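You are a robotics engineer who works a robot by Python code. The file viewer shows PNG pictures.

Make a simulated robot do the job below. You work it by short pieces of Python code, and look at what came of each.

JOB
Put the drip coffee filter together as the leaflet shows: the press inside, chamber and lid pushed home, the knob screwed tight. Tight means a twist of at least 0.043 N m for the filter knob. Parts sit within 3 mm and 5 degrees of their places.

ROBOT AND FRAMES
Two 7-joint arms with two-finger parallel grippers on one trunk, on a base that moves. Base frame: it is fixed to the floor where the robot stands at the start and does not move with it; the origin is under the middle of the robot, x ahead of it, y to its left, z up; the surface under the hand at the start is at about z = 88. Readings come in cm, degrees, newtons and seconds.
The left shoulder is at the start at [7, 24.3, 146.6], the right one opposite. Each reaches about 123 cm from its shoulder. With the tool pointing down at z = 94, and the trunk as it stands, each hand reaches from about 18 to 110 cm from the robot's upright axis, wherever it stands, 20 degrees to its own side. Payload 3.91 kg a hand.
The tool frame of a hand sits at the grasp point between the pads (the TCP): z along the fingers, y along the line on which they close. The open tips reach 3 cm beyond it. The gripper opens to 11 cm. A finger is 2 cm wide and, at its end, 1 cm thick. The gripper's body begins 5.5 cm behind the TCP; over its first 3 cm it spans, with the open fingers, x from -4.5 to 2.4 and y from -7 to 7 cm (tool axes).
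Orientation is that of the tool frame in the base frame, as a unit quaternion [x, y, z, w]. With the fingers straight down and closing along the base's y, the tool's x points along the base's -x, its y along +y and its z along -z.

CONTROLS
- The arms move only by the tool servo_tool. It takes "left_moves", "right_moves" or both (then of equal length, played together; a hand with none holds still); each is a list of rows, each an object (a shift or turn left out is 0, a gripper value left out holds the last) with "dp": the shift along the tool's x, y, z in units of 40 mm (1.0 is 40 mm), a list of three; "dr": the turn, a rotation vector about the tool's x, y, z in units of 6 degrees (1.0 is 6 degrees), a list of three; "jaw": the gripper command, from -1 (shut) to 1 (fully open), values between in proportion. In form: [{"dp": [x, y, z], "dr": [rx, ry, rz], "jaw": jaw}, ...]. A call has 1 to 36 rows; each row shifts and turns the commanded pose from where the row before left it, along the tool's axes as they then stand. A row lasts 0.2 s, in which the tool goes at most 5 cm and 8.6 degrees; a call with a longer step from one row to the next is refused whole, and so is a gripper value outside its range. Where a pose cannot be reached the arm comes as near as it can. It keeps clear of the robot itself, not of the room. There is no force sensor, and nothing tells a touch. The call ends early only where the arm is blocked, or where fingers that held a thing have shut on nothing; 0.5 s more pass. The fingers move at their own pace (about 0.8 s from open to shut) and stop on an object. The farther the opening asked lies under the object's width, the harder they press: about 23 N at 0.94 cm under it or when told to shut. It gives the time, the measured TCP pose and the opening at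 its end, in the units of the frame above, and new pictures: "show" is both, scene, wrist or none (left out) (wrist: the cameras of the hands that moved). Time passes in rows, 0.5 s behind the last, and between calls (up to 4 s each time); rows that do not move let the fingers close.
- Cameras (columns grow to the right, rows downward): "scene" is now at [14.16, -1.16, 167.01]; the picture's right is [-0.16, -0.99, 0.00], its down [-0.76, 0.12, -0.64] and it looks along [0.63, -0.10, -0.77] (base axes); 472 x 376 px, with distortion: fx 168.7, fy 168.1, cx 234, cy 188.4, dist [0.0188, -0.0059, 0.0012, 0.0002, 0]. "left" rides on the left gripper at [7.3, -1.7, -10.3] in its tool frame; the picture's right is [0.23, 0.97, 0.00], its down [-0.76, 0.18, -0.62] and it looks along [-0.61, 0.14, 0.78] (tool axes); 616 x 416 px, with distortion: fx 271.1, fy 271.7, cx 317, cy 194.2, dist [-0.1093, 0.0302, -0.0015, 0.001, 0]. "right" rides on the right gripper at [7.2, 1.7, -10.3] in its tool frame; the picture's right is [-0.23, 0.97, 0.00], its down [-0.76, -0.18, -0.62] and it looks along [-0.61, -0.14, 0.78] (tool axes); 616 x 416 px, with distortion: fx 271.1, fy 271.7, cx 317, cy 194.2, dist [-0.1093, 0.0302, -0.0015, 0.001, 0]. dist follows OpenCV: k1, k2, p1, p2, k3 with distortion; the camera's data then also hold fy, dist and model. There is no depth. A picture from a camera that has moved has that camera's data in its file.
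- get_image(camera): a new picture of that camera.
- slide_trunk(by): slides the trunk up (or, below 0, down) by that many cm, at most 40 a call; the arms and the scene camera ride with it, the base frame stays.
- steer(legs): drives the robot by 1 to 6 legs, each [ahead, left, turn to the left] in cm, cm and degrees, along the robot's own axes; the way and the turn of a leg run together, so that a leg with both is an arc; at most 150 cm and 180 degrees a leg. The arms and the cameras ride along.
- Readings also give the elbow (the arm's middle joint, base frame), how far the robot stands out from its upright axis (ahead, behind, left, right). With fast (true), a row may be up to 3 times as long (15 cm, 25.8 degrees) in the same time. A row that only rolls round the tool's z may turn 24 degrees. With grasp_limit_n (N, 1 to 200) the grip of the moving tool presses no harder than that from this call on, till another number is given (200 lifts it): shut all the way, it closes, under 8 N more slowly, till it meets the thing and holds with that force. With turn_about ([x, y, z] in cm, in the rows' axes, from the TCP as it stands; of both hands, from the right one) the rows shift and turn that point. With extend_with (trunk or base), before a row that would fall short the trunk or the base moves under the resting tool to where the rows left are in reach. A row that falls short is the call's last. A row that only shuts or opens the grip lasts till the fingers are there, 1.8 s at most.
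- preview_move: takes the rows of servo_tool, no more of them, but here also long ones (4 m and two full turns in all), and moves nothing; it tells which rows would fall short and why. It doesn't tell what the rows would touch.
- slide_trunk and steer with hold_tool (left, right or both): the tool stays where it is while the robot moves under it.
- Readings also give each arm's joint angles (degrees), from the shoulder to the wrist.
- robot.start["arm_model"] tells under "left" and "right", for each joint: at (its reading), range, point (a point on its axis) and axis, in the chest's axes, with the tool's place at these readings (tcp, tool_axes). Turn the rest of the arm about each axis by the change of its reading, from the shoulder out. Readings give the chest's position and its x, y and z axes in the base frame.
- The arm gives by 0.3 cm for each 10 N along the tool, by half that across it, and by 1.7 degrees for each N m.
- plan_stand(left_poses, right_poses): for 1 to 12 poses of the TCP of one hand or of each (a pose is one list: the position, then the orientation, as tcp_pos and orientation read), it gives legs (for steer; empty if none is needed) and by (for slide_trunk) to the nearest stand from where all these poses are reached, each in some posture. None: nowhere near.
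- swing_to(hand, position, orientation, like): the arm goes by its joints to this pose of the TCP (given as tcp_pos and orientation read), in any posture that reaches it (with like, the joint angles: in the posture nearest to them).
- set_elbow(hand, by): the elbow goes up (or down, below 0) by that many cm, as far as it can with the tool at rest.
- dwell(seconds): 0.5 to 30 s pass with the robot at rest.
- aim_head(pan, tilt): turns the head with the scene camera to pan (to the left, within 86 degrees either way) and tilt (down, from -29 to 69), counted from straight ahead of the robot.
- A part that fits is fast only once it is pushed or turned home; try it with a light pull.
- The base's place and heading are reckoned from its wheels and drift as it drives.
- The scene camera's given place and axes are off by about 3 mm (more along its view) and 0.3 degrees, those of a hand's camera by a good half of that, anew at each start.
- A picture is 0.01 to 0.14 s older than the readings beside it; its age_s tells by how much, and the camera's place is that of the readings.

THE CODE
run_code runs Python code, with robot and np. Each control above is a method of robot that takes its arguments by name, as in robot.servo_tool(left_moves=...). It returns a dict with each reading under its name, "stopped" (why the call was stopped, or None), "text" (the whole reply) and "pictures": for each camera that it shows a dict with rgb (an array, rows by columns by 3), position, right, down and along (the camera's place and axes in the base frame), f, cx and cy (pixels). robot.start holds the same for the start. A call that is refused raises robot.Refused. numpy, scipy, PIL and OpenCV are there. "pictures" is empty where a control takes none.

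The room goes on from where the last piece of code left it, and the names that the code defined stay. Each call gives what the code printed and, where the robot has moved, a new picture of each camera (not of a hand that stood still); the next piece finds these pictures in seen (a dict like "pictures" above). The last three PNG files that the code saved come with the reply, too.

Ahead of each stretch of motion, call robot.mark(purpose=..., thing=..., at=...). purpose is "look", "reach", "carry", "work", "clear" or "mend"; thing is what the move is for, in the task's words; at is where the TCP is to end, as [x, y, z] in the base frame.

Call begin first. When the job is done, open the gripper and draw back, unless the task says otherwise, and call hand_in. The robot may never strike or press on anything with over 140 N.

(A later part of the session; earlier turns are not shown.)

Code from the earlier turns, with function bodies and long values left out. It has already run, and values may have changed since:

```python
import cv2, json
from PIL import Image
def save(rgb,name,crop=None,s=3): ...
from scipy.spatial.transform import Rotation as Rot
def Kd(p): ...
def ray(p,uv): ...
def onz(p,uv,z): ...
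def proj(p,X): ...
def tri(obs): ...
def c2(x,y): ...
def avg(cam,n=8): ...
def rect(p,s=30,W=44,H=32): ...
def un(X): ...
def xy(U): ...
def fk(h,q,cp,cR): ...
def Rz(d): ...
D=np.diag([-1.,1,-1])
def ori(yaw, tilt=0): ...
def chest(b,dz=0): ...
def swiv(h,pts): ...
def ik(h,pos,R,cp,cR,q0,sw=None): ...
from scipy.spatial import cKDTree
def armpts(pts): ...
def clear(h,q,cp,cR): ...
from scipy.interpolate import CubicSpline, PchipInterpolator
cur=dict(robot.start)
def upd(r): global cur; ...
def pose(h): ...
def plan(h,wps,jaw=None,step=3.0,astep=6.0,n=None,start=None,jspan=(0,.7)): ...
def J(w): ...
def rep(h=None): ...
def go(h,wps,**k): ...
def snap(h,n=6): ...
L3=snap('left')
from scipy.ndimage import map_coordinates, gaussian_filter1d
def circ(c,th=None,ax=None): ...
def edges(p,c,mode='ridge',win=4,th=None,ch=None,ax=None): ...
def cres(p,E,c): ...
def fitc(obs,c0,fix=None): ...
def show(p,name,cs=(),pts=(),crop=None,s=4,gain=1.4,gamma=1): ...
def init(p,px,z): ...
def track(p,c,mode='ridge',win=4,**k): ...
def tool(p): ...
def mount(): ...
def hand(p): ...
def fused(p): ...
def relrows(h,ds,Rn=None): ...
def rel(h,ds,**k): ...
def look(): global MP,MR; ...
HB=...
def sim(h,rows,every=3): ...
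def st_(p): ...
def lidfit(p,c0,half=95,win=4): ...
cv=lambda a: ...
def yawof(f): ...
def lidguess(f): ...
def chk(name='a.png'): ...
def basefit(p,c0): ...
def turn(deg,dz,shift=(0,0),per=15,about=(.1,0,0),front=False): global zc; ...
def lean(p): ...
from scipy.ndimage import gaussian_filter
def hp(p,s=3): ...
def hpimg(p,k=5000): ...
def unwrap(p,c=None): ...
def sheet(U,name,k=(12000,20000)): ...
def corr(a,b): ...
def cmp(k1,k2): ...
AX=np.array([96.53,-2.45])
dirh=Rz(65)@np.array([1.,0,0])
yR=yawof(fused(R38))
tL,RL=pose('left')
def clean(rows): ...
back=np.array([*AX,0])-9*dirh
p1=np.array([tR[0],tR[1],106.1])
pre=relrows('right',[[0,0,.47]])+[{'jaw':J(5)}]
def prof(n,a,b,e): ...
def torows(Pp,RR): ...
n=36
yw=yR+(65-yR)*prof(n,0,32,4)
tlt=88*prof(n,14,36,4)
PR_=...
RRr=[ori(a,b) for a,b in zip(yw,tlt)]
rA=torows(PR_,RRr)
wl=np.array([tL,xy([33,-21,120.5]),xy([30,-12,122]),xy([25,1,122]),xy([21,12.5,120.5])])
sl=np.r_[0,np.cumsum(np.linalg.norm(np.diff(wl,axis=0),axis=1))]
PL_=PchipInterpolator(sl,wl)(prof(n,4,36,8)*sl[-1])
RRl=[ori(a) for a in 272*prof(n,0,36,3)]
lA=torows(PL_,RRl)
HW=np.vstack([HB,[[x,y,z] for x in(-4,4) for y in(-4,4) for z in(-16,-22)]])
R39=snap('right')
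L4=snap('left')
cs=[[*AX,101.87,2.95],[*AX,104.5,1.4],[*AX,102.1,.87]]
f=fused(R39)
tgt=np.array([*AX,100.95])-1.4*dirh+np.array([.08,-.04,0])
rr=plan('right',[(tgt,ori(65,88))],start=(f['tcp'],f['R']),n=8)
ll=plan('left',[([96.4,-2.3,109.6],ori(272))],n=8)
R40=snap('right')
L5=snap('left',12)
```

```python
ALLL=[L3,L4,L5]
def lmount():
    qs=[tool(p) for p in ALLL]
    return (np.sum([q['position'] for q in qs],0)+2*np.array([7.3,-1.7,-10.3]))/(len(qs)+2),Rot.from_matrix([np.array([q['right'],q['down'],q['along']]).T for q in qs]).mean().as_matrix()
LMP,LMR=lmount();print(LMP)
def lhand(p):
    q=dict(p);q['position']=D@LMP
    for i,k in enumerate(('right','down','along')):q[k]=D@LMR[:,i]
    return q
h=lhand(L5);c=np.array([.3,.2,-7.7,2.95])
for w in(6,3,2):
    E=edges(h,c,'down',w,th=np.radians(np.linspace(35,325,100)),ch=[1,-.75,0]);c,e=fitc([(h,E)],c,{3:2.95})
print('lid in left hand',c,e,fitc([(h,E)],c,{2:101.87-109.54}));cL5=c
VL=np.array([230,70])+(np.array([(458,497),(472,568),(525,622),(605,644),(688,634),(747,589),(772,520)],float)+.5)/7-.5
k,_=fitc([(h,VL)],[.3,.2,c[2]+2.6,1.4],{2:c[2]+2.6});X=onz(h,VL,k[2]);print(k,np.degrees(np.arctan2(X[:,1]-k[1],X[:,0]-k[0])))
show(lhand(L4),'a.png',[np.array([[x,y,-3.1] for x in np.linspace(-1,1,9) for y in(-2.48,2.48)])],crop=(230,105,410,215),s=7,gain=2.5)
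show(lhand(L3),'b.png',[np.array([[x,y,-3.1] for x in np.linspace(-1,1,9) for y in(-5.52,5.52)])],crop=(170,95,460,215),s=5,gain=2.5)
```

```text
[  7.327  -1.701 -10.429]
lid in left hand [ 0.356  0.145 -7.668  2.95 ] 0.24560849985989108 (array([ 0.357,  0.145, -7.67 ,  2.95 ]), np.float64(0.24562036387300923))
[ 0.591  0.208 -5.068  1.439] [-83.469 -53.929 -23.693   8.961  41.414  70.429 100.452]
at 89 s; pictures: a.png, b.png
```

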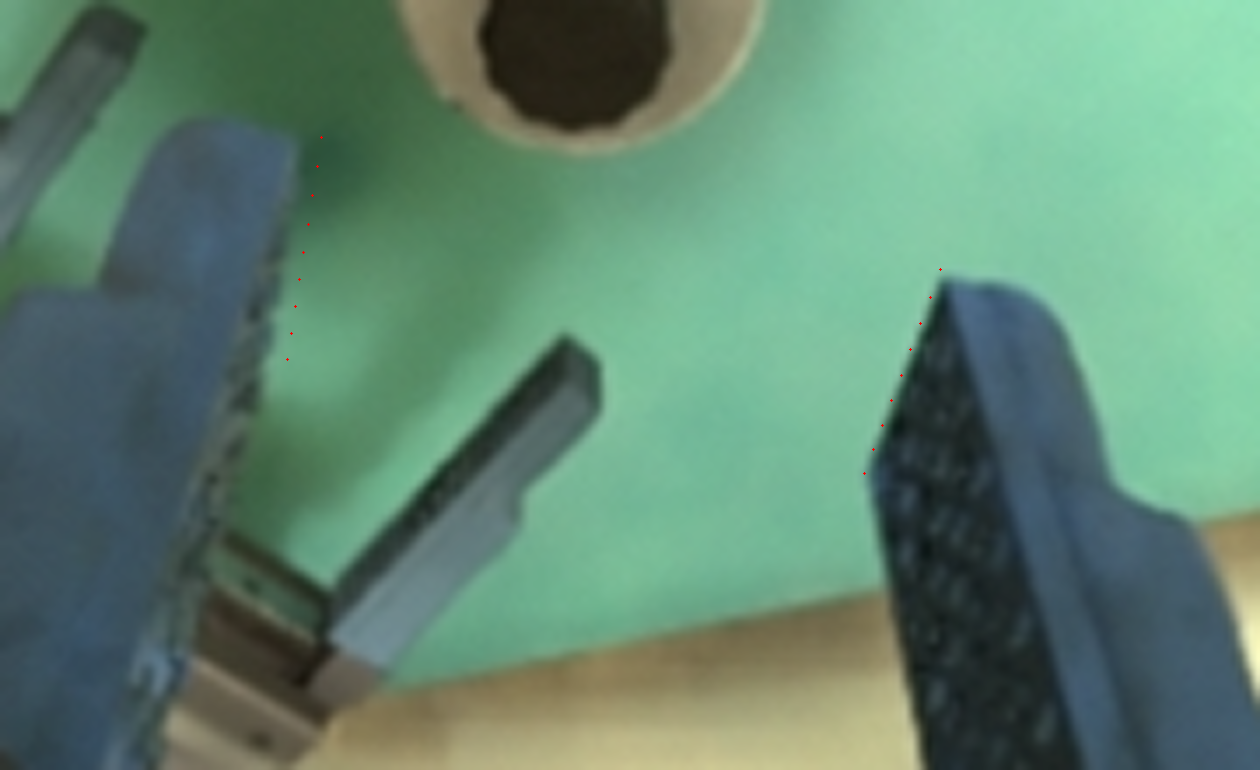

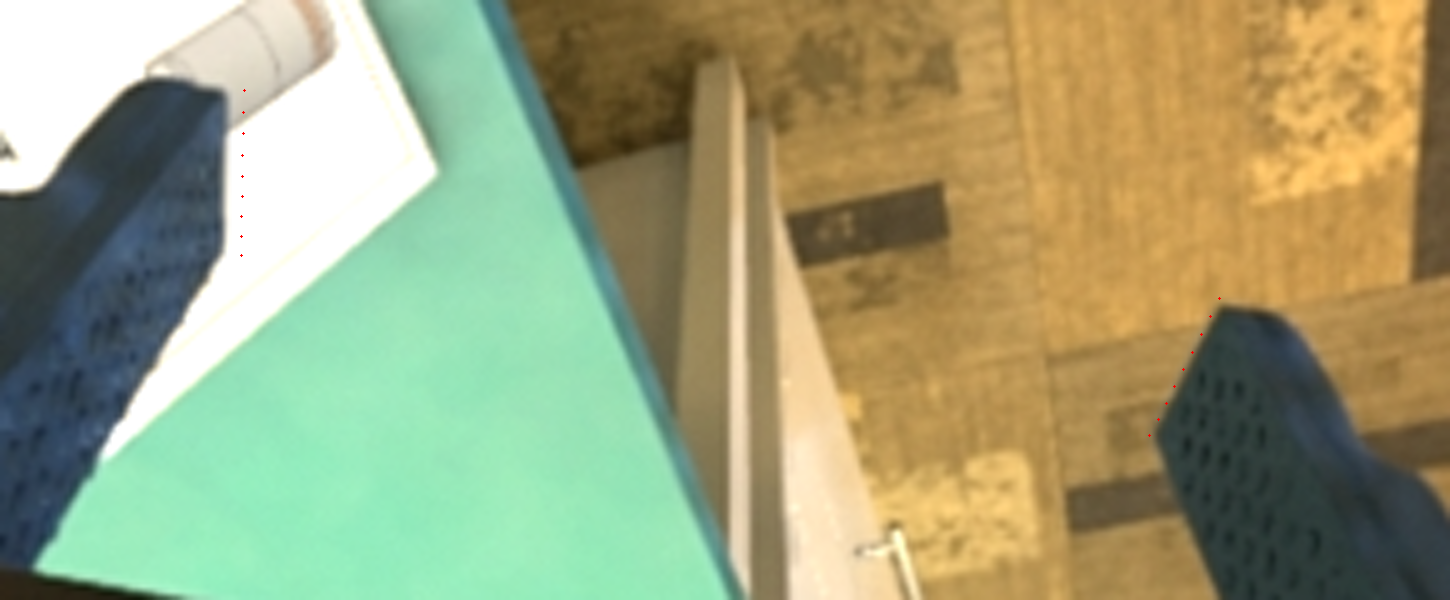

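```python
robot.mark(purpose='reach',thing='filter knob',at=[96.54,-2.61,106.2])
r=go('left',[([96.54,-2.61,106.2],ori(265.7))],n=5)
def lchk(name='a.png',n=10):
    global LMP,LMR
    p=snap('left',n);h=lhand(p);c=np.array([0,0,-4.33,2.95])
    for w in(7,3,2):
        E=edges(h,c,'down',w,th=np.radians(np.linspace(90,270,100)),ch=[1,-.75,0]);c,e=fitc([(h,E)],c,{3:2.95})
    print('lid in left hand',c,e,fitc([(h,E)],c,{2:101.87-p['tcp'][2]})[0])
    show(h,name,[c],crop=(235,70,400,215),s=7,gain=2.2);return p
L6=lchk()
```

```text
left tcp [ 96.44  -2.48 106.25] yaw -94.05 z-axis(deg) [-0.234  0.251] w 4.96 q [  66.1    2.6  -75.8   69.1 -117.3   92.7  148.6] elbow un [ 17.836 -35.671 125.52 ] leaf 7.4 wall 22.0 sw -24
t 90.4 stopped None chest [14.25, 16.98, 146.56] out [89.7, 27.0, 31.6, 65.6]
lid in left hand [-0.026 -0.011 -4.09   2.95 ] 0.09434978339954656 [ 0.12   0.023 -4.38   3.009]
at 90 s; pictures: scene, left, a.png
```

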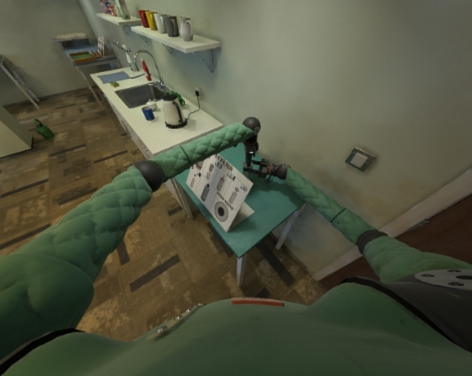

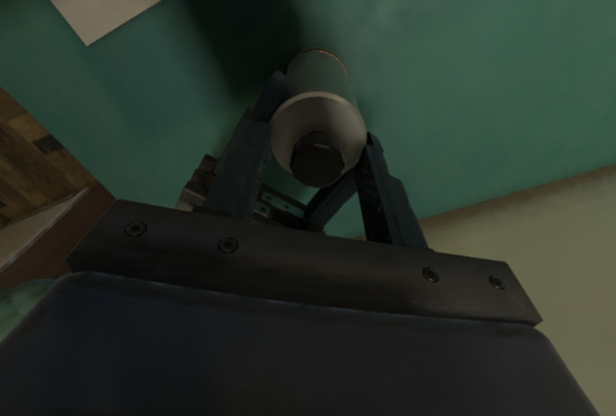

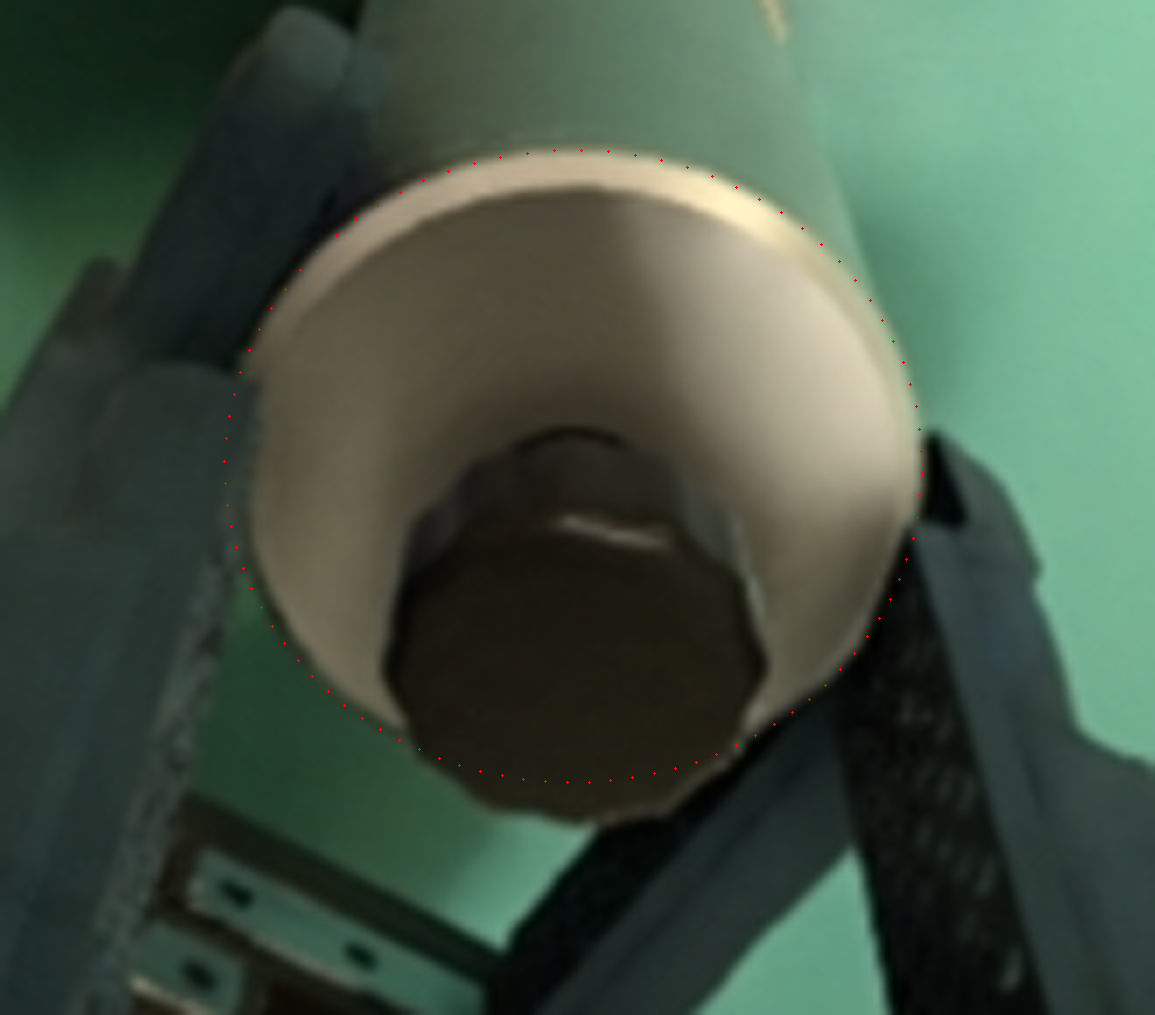

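```python
robot.mark(purpose='work',thing='filter knob',at=[96.5,-2.53,106.15])
r=upd(robot.servo_tool(left_moves=[{'dp':[-.012,.012,.01],'jaw':-1},{'jaw':-1}],grasp_limit_n=10));rep()
L7=lchk('a.png');R41=snap('right')
def lturn(deg,dz=0,per=8.4):
    n=int(np.ceil(deg/per))+1;w=np.ones(n);w[0]=w[-1]=.5;w/=w.sum()
    r=upd(robot.servo_tool(left_moves=[{'dp':[0,0,float(dz*x/4)],'dr':[0,0,float(deg*x/6)]} for x in w]));rep();return r
if 2.4<cur['left_grip_width']<3.0:
    lturn(45,.08)
    L8=lchk('b.png');R42=snap('right')
    Image.fromarray(cv2.resize(np.clip(np.hstack([p['rgbf'][170:250,260:390] for p in(R41,R42)])*2.5,0,255).astype(np.uint8),None,fx=6,fy=6,interpolation=cv2.INTER_CUBIC)).save('c.png')
```

```text
left tcp [ 96.62  -2.57 106.21] yaw -94.30 z-axis(deg) [-0.156  0.168] w 2.68 q [  66.1    2.6  -75.8   69.  -117.3   92.6  148.5] elbow un [ 17.367 -35.456 125.29 ] leaf 7.4 wall 22.0 sw -24
right tcp [ 96.02  -3.68 101.01] yaw 64.75 z-axis(deg) [24.432 51.801] w 5.83 q [ 23.7  37.4 -34.3  85.2 133.8 -41.4 -92.6] elbow un [-46.621  17.959 107.49 ] leaf 24.2 wall 10.4 sw -36
t 92.6 stopped None chest [14.25, 16.98, 146.56] out [89.8, 27.0, 31.6, 65.6]
lid in left hand [-0.051 -0.099 -4.083  2.95 ] 0.09014584482247888 [ 0.078 -0.071 -4.34   3.002]
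left tcp [ 96.66  -2.51 106.18] yaw -139.50 z-axis(deg) [0.136 0.294] w 2.68 q [  69.1    3.3  -80.7   69.2 -112.9   89.4  104.7] elbow un [ 19.117 -35.595 127.75 ] leaf 8.1 wall 22.1 sw -18
right tcp [ 95.97  -3.67 101.  ] yaw 65.00 z-axis(deg) [24.21  51.904] w 5.83 q [ 23.6  37.4 -34.2  85.3 133.8 -41.4 -92.8] elbow un [-46.651  18.011 107.35 ] leaf 24.1 wall 10.4 sw -36
t 94.5 stopped None chest [14.23, 16.98, 146.56] out [90.6, 27.0, 31.9, 65.6]
lid in left hand [-0.038 -0.1   -4.096  2.95 ] 0.09207271356429889 [ 0.069 -0.076 -4.31   2.993]
at 94 s; pictures: scene, right, left, a.png, b.png, c.png
```

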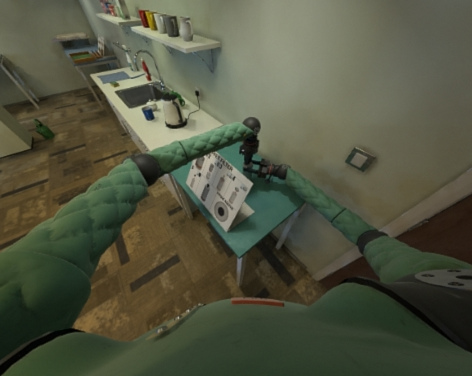

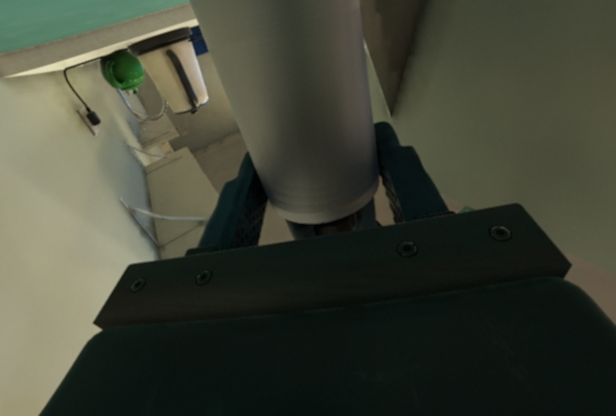

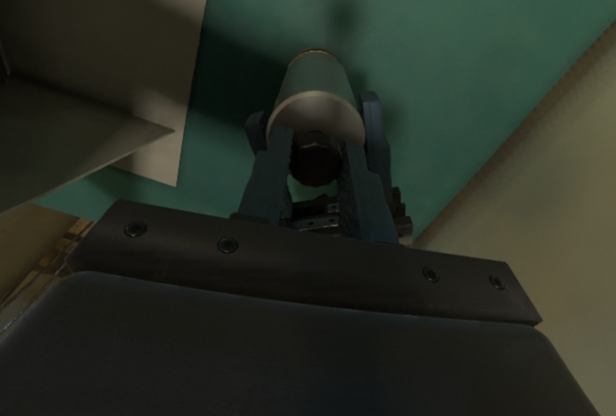

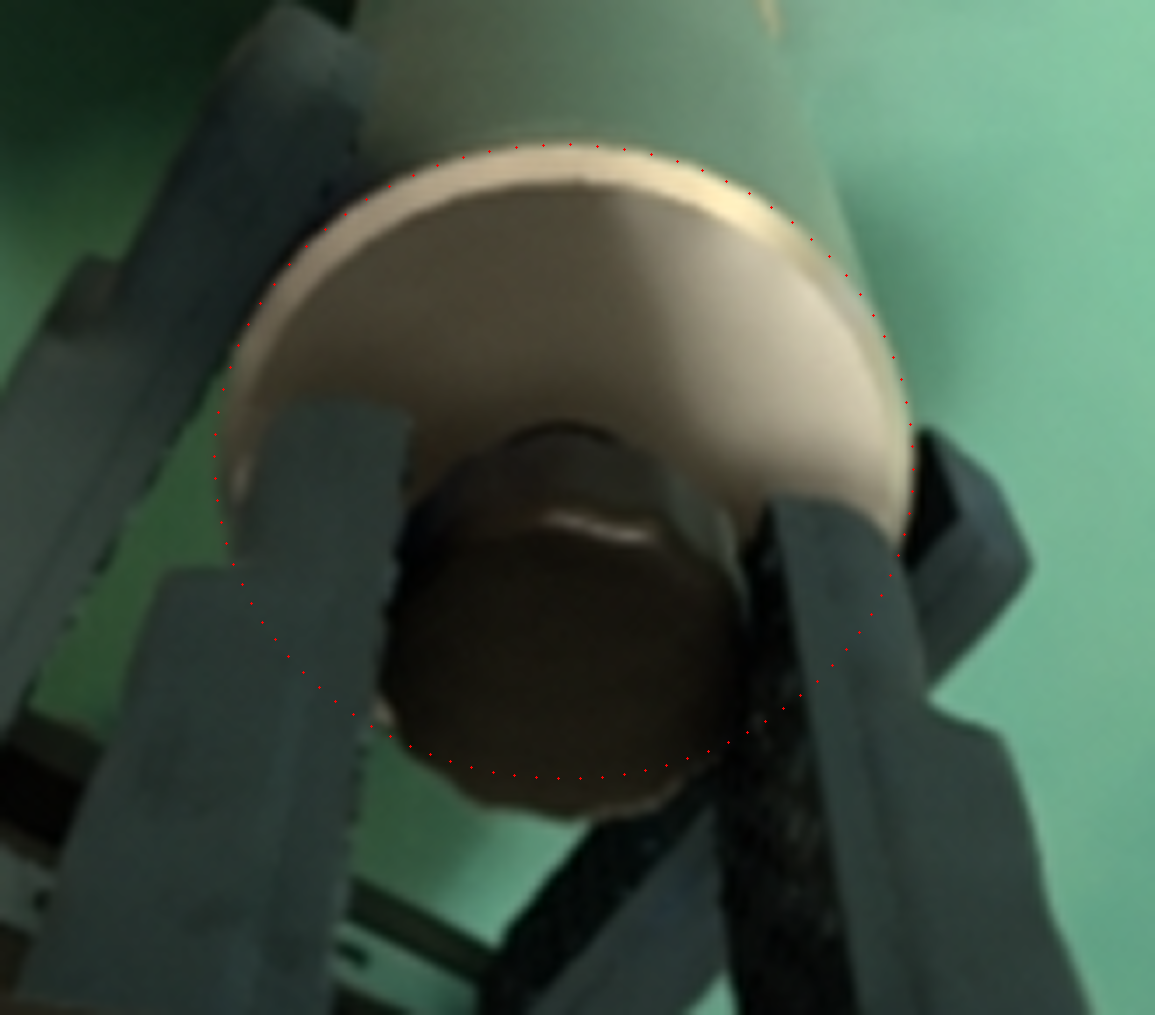

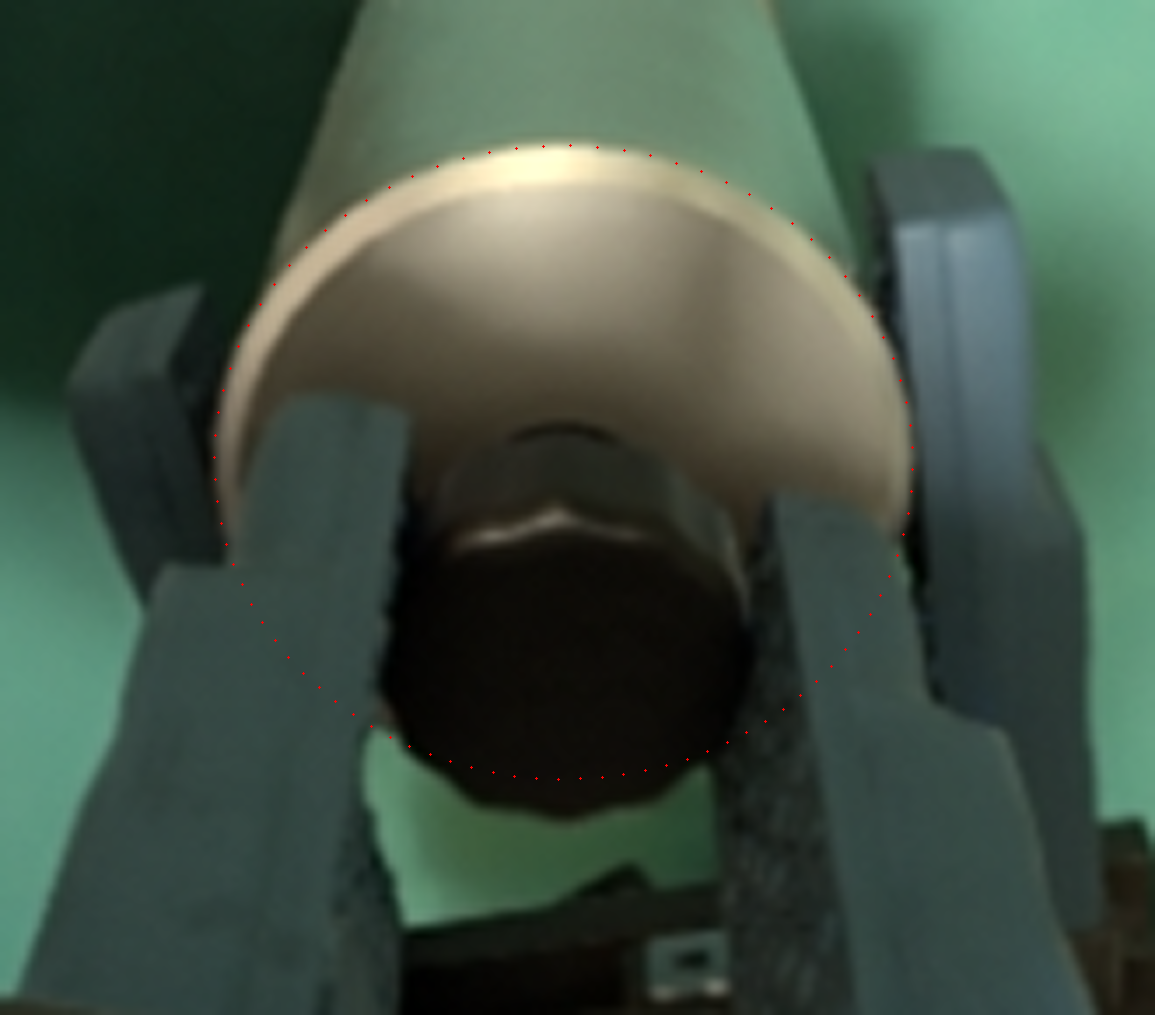

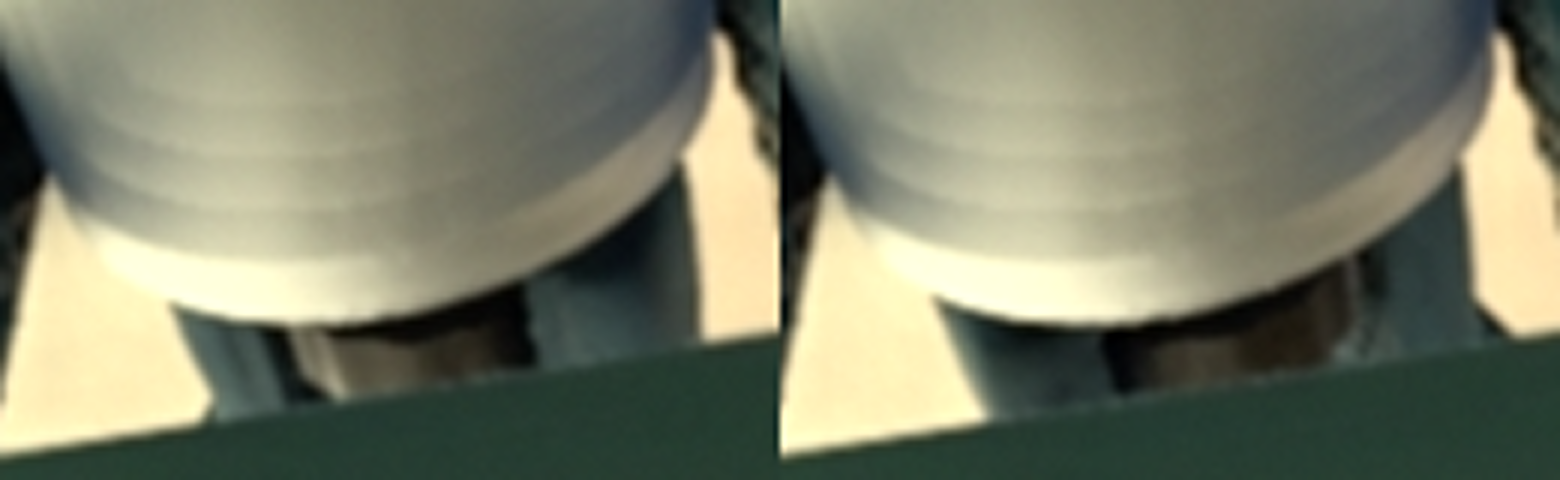

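```python
lturn(75,.04,per=15)
L9=lchk('a.png');R43=snap('right')
```

```text
left tcp [ 96.7   -2.52 106.15] yaw 145.34 z-axis(deg) [-0.294  0.212] w 2.68 q [  72.7    3.6  -86.5   68.9 -107.2   85.9   30.7] elbow un [ 20.024 -35.469 130.47 ] leaf 8.9 wall 22.0 sw -11
right tcp [ 95.98  -3.65 101.  ] yaw 64.82 z-axis(deg) [24.371 51.829] w 5.83 q [ 23.6  37.4 -34.3  85.3 133.7 -41.3 -92.7] elbow un [-46.875  18.021 107.51 ] leaf 24.1 wall 10.5 sw -36
t 96.1 stopped None chest [14.23, 16.98, 146.57] out [93.6, 27.0, 31.9, 65.6]
lid in left hand [-0.022 -0.085 -4.169  2.95 ] 0.10050790703185272 [ 0.033 -0.073 -4.28   2.973]
at 96 s; pictures: scene, left, a.png
```

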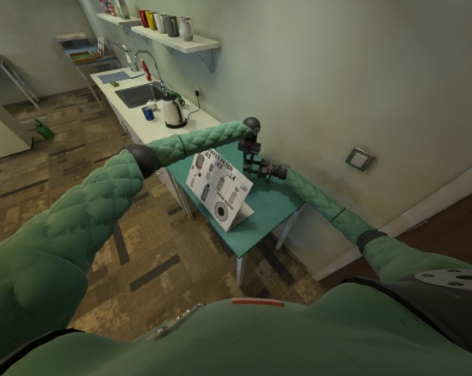

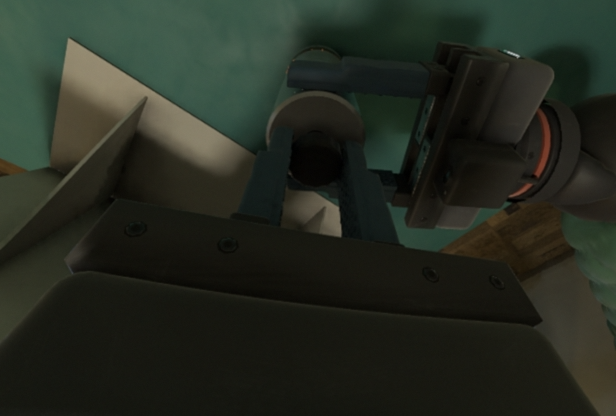

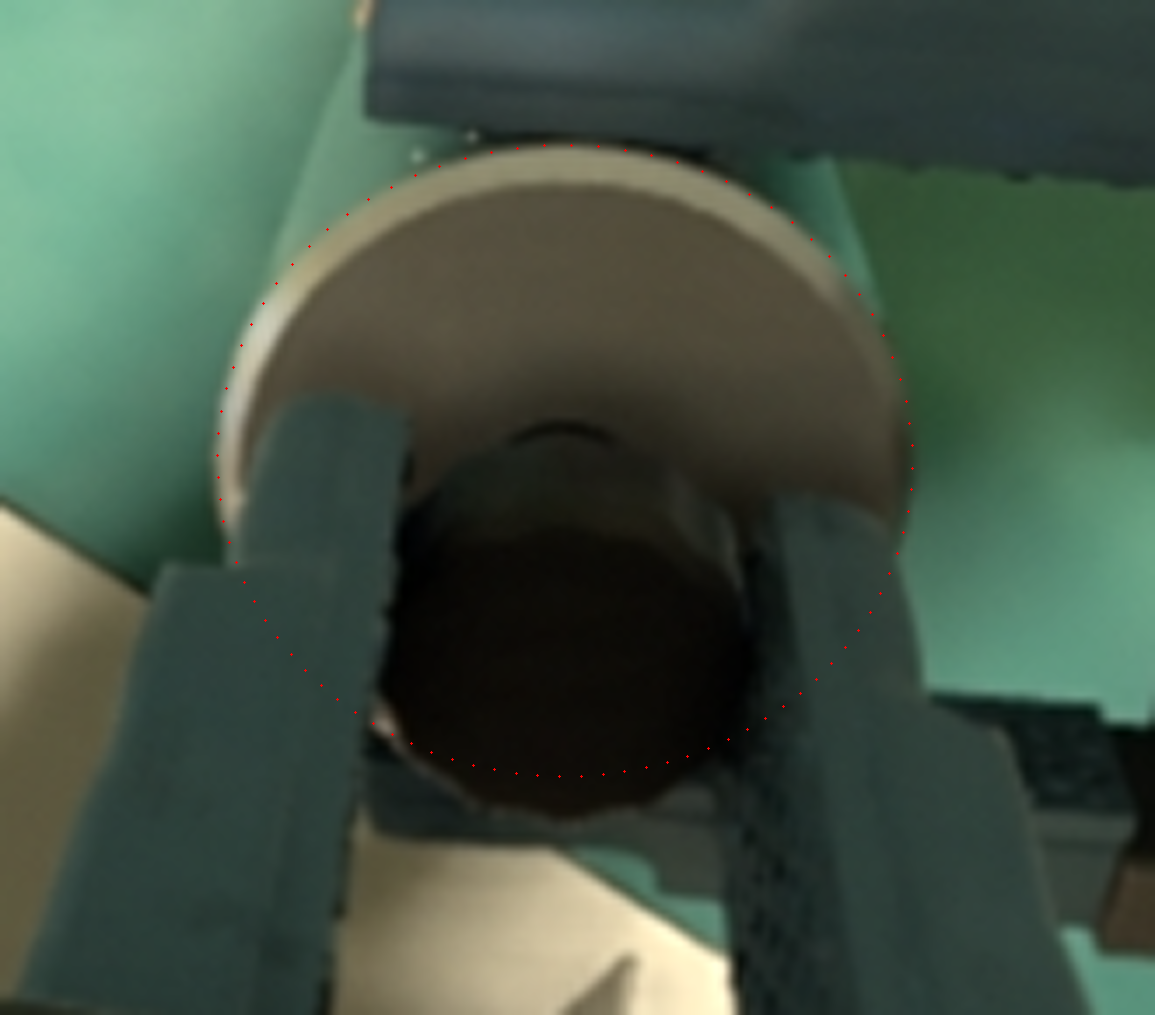

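```python
def hp2(p,k=3000,box=(250,150,390,240),s=5):
    g=np.log(p['rgbf'].mean(2)+5);d=gaussian_filter(g,.6)-gaussian_filter(g,2)
    return cv2.resize(np.clip(128+k*d[box[1]:box[3],box[0]:box[2]],0,255).astype(np.uint8),None,fx=s,fy=s,interpolation=cv2.INTER_CUBIC)
Image.fromarray(np.vstack([np.hstack([hp2(R40),hp2(R41)]),np.hstack([hp2(R42),hp2(R43)])])).save('a.png')
for p in (L7,L8,L9):
    h=lhand(p);E=edges(h,[0,-.09,-4.2,2.95],'down',2,th=np.radians(np.linspace(165,220,50)),ch=[1,-.75,0]);E2=edges(h,[0,-.09,-3.97,2.72],'up',2,th=np.radians(np.linspace(165,220,50)))
    print(fitc([(h,E)],[0,-.09,-4.2,2.95],{0:0,1:-.09,3:2.95}),fitc([(h,E2)],[0,-.09,-4.2,2.72],{0:0,1:-.09,3:2.72}))
```

```text
(array([ 0.  , -0.09, -4.25,  2.95]), np.float64(0.057972122898868474)) (array([ 0.   , -0.09 , -4.101,  2.72 ]), np.float64(0.08863151529943493))
(array([ 0.   , -0.09 , -4.222,  2.95 ]), np.float64(0.07712605903735936)) (array([ 0.   , -0.09 , -4.085,  2.72 ]), np.float64(0.09614882830546569))
(array([ 0.   , -0.09 , -4.234,  2.95 ]), np.float64(0.10262917375587742)) (array([ 0.   , -0.09 , -4.075,  2.72 ]), np.float64(0.0956340205848657))
at 96 s; pictures: a.png
```

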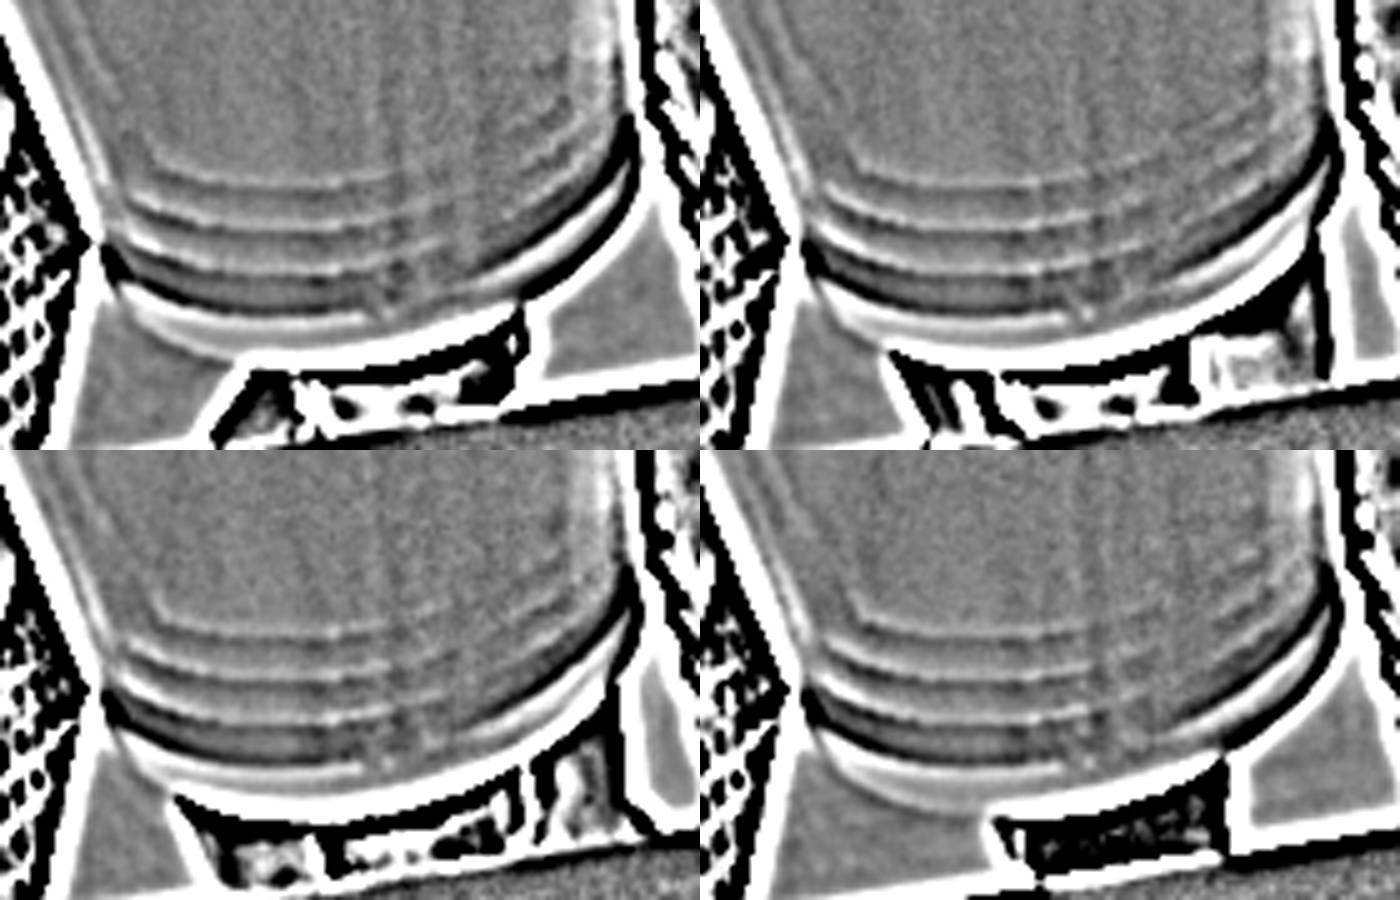

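```python
def lz(p):
    h=lhand(p);E=edges(h,[0,-.09,-4.2,2.95],'down',2,th=np.radians(np.linspace(165,220,50)),ch=[1,-.75,0])
    print('lid depth',fitc([(h,E)],[0,-.09,-4.2,2.95],{0:0,1:-.09,3:2.95}))
lturn(105,.05,per=15)
L10=lchk('a.png');lz(L10)
```

```text
left tcp [ 96.58  -2.68 106.13] yaw 40.86 z-axis(deg) [-0.267  0.39 ] w 2.68 q [  77.     3.5  -93.4   68.8 -101.    81.5  -72.7] elbow un [ 20.816 -34.82  134.56 ] leaf 9.9 wall 22.0 sw -3
right tcp [ 95.99  -3.69 101.  ] yaw 64.75 z-axis(deg) [24.435 51.804] w 5.83 q [ 23.6  37.4 -34.2  85.2 133.9 -41.5 -92.8] elbow un [-46.491  18.114 107.46 ] leaf 24.2 wall 10.4 sw -36
t 98.1 stopped None chest [14.23, 16.99, 146.57] out [89.7, 27.0, 31.9, 65.6]
lid in left hand [-0.04  -0.089 -4.024  2.95 ] 0.12389257900931622 [ 0.079 -0.062 -4.26   2.998]
lid depth (array([ 0.   , -0.09 , -4.137,  2.95 ]), np.float64(0.08038139312872136))
at 98 s; pictures: scene, right, left, a.png
```

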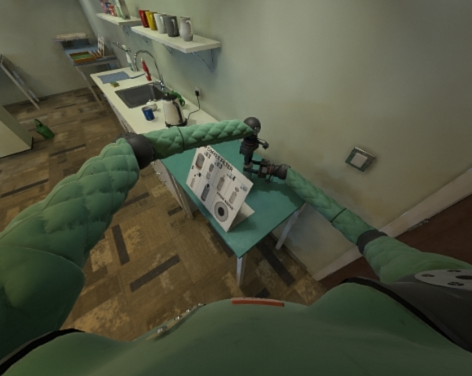

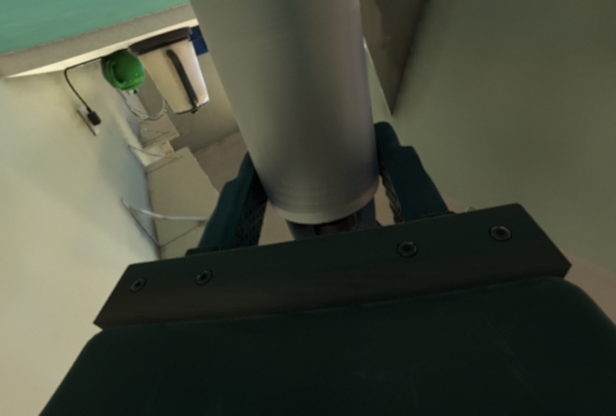

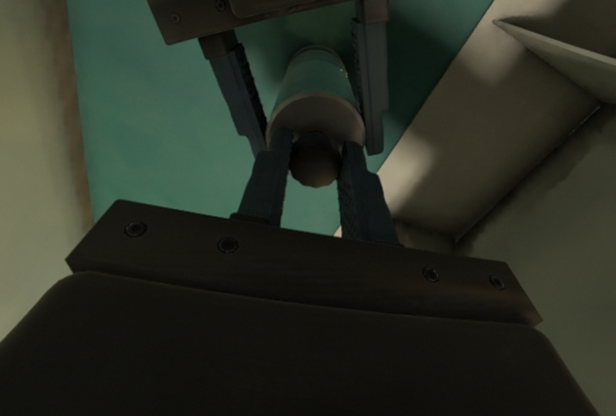

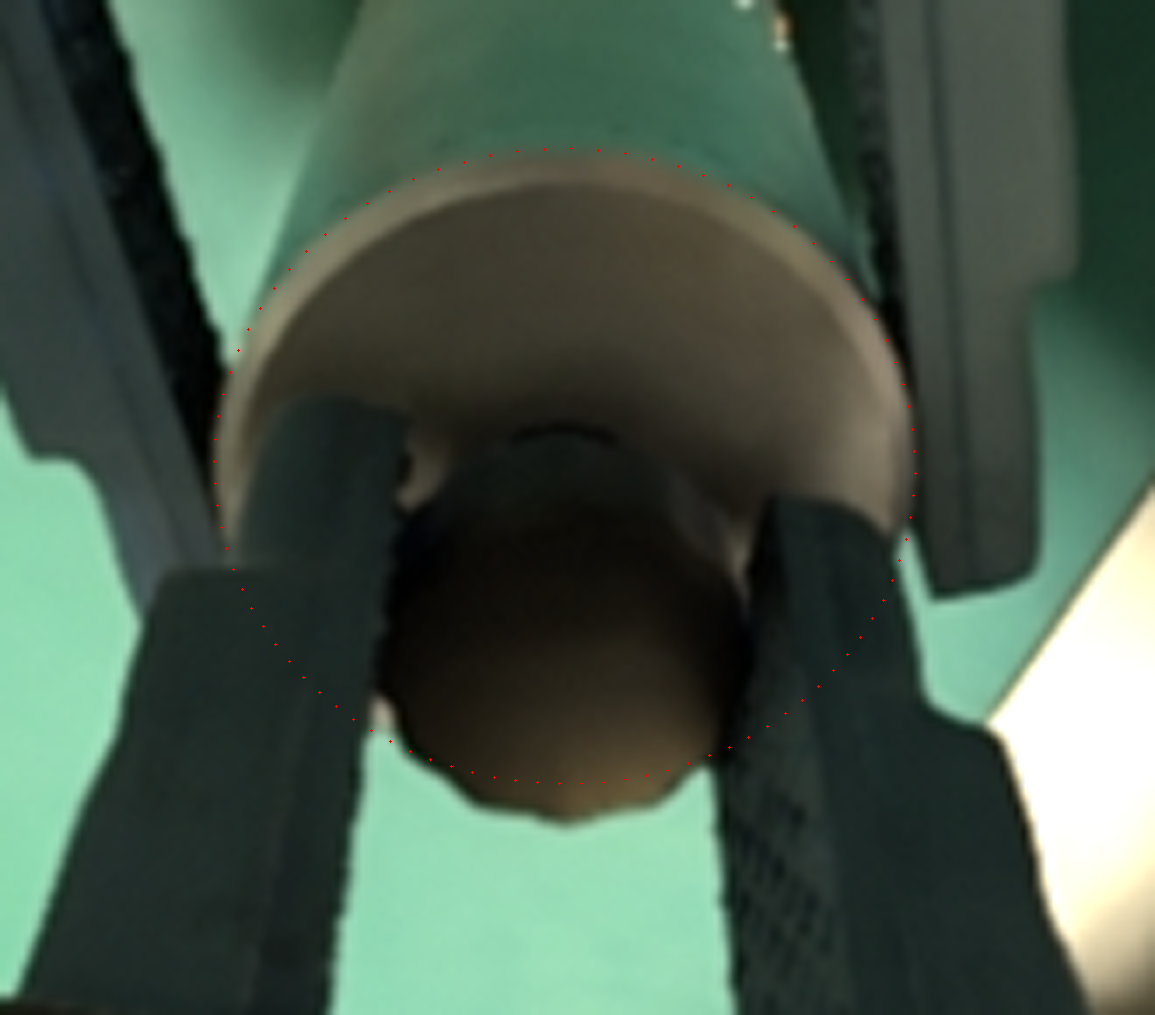

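```python
R44=snap('right',10)
lturn(15,0)
L11=lchk('a.png');lz(L11);R45=snap('right',10)
Image.fromarray(cv2.resize(np.clip(np.hstack([p['rgbf'][170:250,260:390] for p in(R44,R45)])*3.5,0,255).astype(np.uint8),None,fx=6,fy=6,interpolation=cv2.INTER_CUBIC)).save('c.png')
```

```text
left tcp [ 96.59  -2.37 106.09] yaw 25.65 z-axis(deg) [-0.188  0.31 ] w 2.68 q [  77.5    3.6  -94.2   68.9 -100.4   80.9  -87.8] elbow un [ 20.895 -34.775 134.71 ] leaf 10.0 wall 22.1 sw -3
right tcp [ 95.99  -3.66 101.01] yaw 64.82 z-axis(deg) [24.371 51.829] w 5.83 q [ 23.6  37.4 -34.3  85.3 133.7 -41.3 -92.6] elbow un [-46.47   18.219 107.45 ] leaf 24.1 wall 10.5 sw -36
t 99.1 stopped None chest [14.24, 16.98, 146.57] out [89.7, 27.0, 31.9, 65.6]
lid in left hand [-0.063 -0.083 -3.95   2.95 ] 0.1505623790009105 [ 0.073 -0.053 -4.22   3.005]
lid depth (array([ 0.   , -0.09 , -4.141,  2.95 ]), np.float64(0.11959121071764542))
at 99 s; pictures: scene, left, a.png, c.png
```

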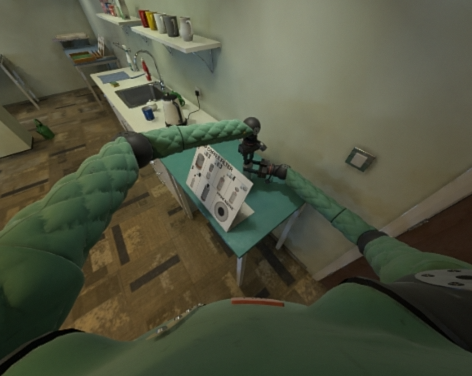

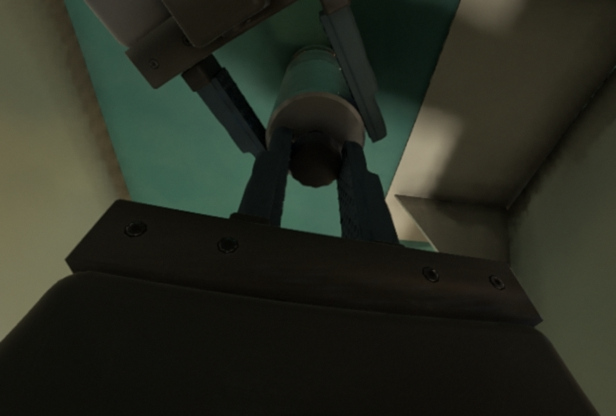

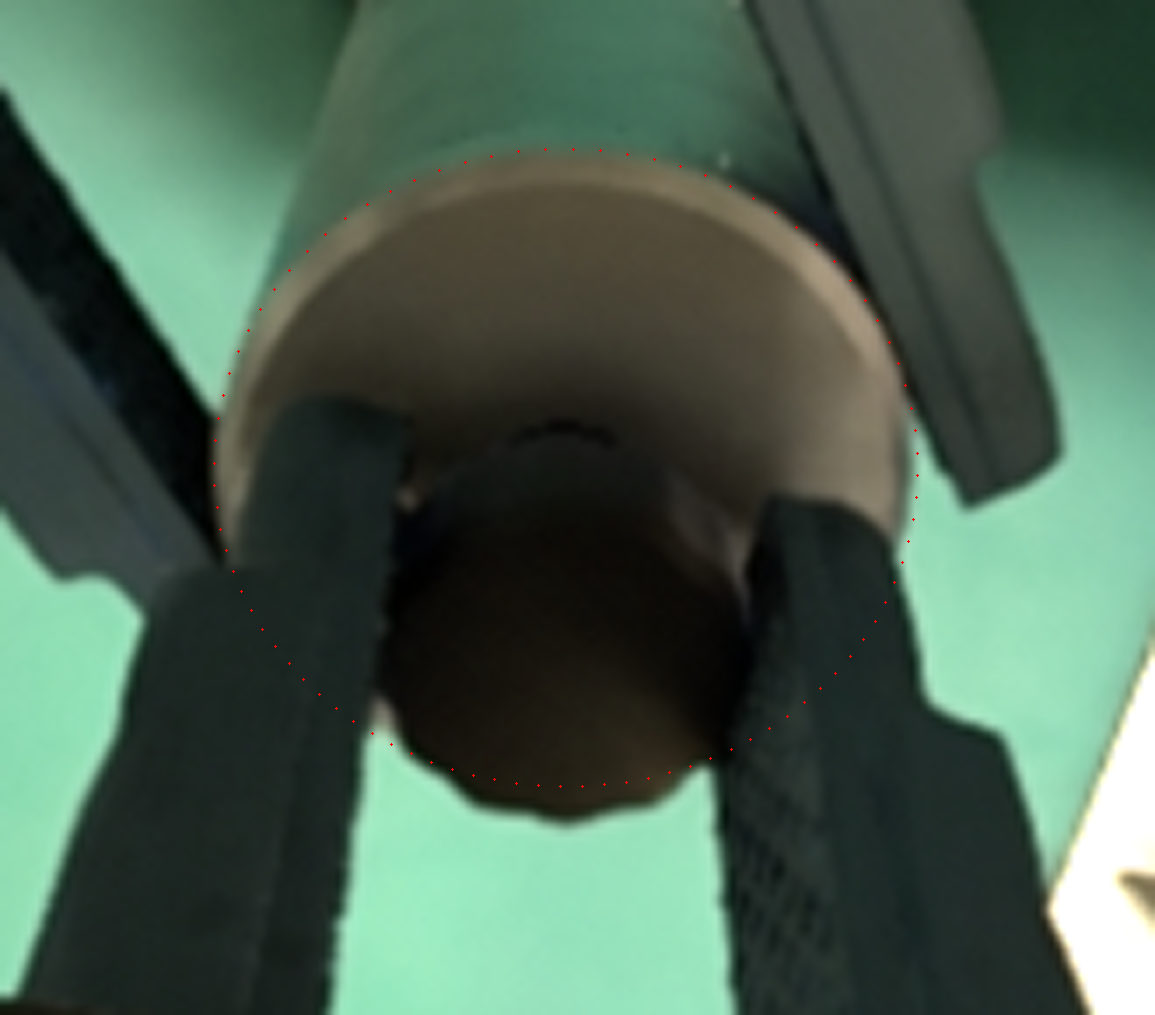

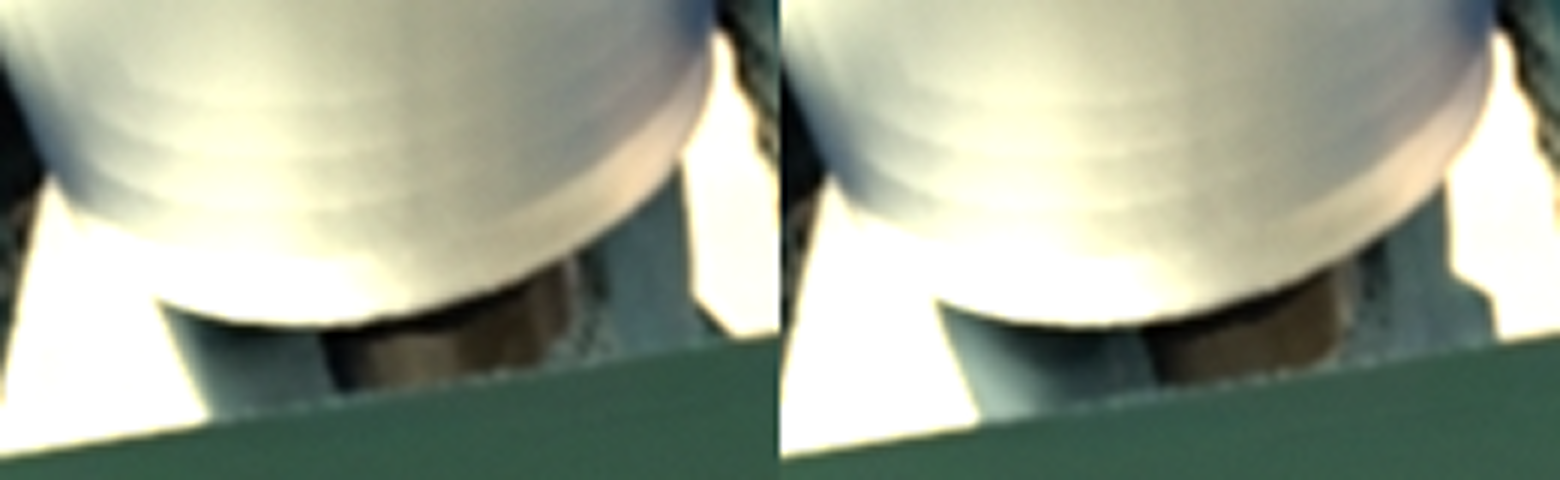

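```python
def kprof(p):
    h=tool(p);f=fused(R44);d=f['position'][:2]-AX;a=np.arctan2(d[1],d[0]);zs=np.arange(102.9,104.3,.02);o=0
    for b in np.radians(np.linspace(-15,15,11)):
        uv=proj(f,np.c_[np.tile(AX+1.37*np.array([np.cos(a+b),np.sin(a+b)]),(len(zs),1)),zs]);o=o+map_coordinates(p['rgbf'][...,0],[uv[:,1],uv[:,0]],order=3)/11
    g=gaussian_filter1d(o,1,order=1);i=g.argmin();j=i+g[i:i+25].argmax()
    return zs,o,zs[i],zs[j]
for nm,p in (('0',R40),('0',R41),('45',R42),('225',R44),('240',R45)):
    zs,o,a,b=kprof(p);print(nm,round(a,2),round(b,2),np.round(o[::2]).astype(int))
Image.fromarray(cv2.resize(np.clip(np.vstack([np.hstack([p['rgbf'][208:242,302:368] for p in pp]) for pp in((R41,R45),(R42,R44))])*4,0,255).astype(np.uint8),None,fx=11,fy=11,interpolation=cv2.INTER_CUBIC)).save('c.png')
```

```text
0 103.54 103.88 [63 63 64 64 64 65 66 66 67 67 68 67 66 64 58 46 32 17  8  4  5  5  6  7 10 14 17 19 19 19 19 19 20 20 20]
0 103.54 103.88 [61 61 61 62 62 63 63 64 65 65 65 65 64 61 55 44 30 16  7  4  4  4  4  5  8 12 16 17 18 18 18 19 19 19 20]
45 103.54 103.88 [61 62 62 62 63 63 64 65 65 66 66 66 65 62 56 45 31 16  7  3  3  4  5  7 11 15 17 19 19 19 19 19 19 19 19]
225 103.54 103.82 [60 60 61 61 62 62 63 64 65 65 65 65 64 61 55 43 28 14  5  3  3  5  7 11 15 18 18 18 18 18 18 18 18 19 19]
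240 103.54 103.82 [62 63 63 63 64 64 65 66 66 67 67 67 66 63 56 45 30 16  6  3  3  4  6 10 13 15 15 15 16 16 16 16 16 16 16]
at 99 s; pictures: c.png
```

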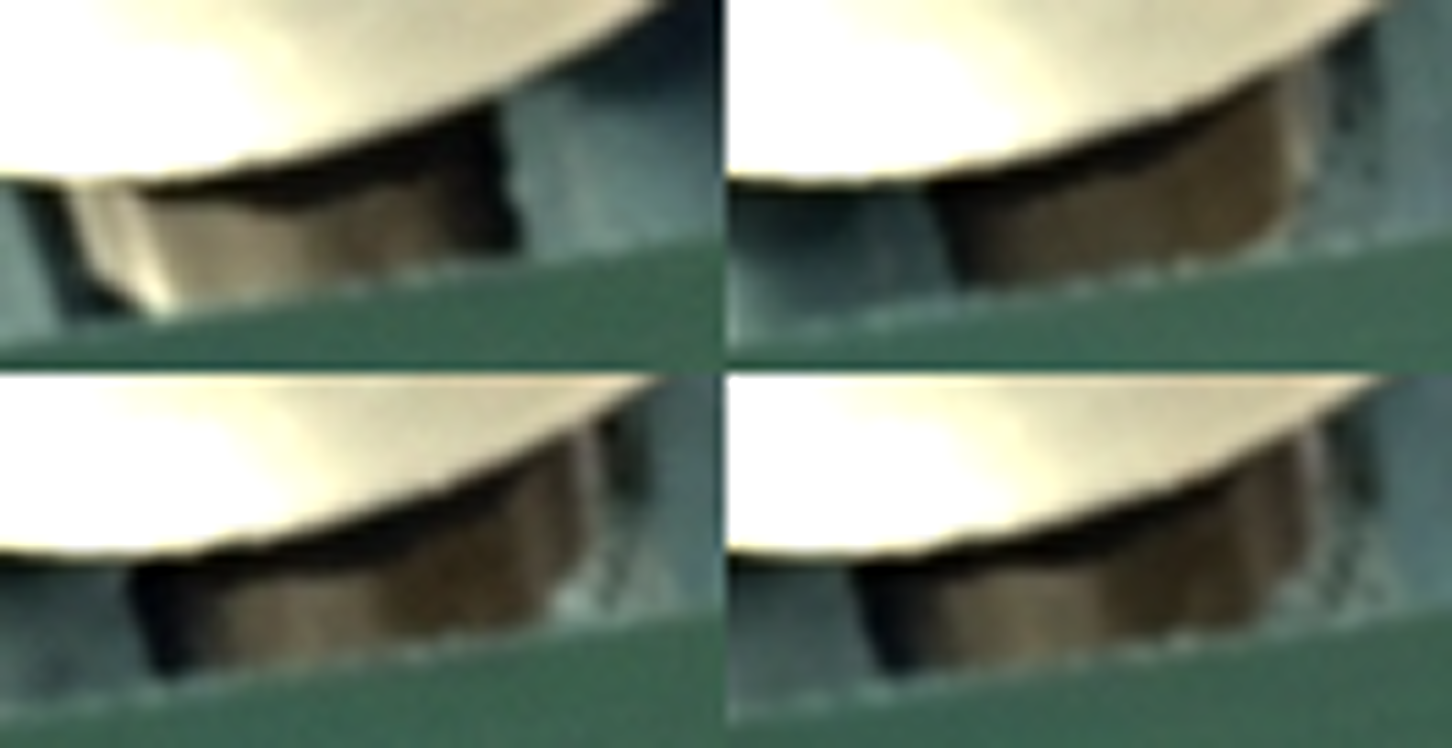

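```python
def kh(p):
    zs,o,a,b=kprof(p);i=o.argmin();top=np.median(o[-16:-6]);mid=(o[i]+top)/2;j=i+np.argmax(o[i:]>mid)
    return round(float(np.interp(mid,o[j-1:j+1],zs[j-1:j+1])),3)
lturn(75,0,per=15)
L12=lchk('a.png');R46=snap('right',10)
print([kh(p) for p in(R41,R42,R44,R45,R46)])
```

```text
left tcp [ 96.6   -2.35 106.07] yaw -49.18 z-axis(deg) [-0.417  0.191] w 2.68 q [  79.4    3.4  -97.3   68.9  -97.4   78.8 -162.4] elbow un [ 21.186 -34.701 136.16 ] leaf 10.4 wall 22.1 sw 1
right tcp [ 96.    -3.65 101.01] yaw 64.68 z-axis(deg) [24.495 51.771] w 5.83 q [ 23.6  37.4 -34.3  85.3 133.7 -41.3 -92.6] elbow un [-46.47   18.219 107.45 ] leaf 24.1 wall 10.5 sw -36
t 100.6 stopped None chest [14.24, 16.98, 146.57] out [89.8, 27.0, 31.8, 65.6]
lid in left hand [-0.013 -0.089 -4.118  2.95 ] 0.09262460815925222 [ 0.028 -0.08  -4.2    2.967]
[103.885, 103.865, 103.811, 103.818, 104.012]
at 101 s; pictures: scene, left, a.png
```

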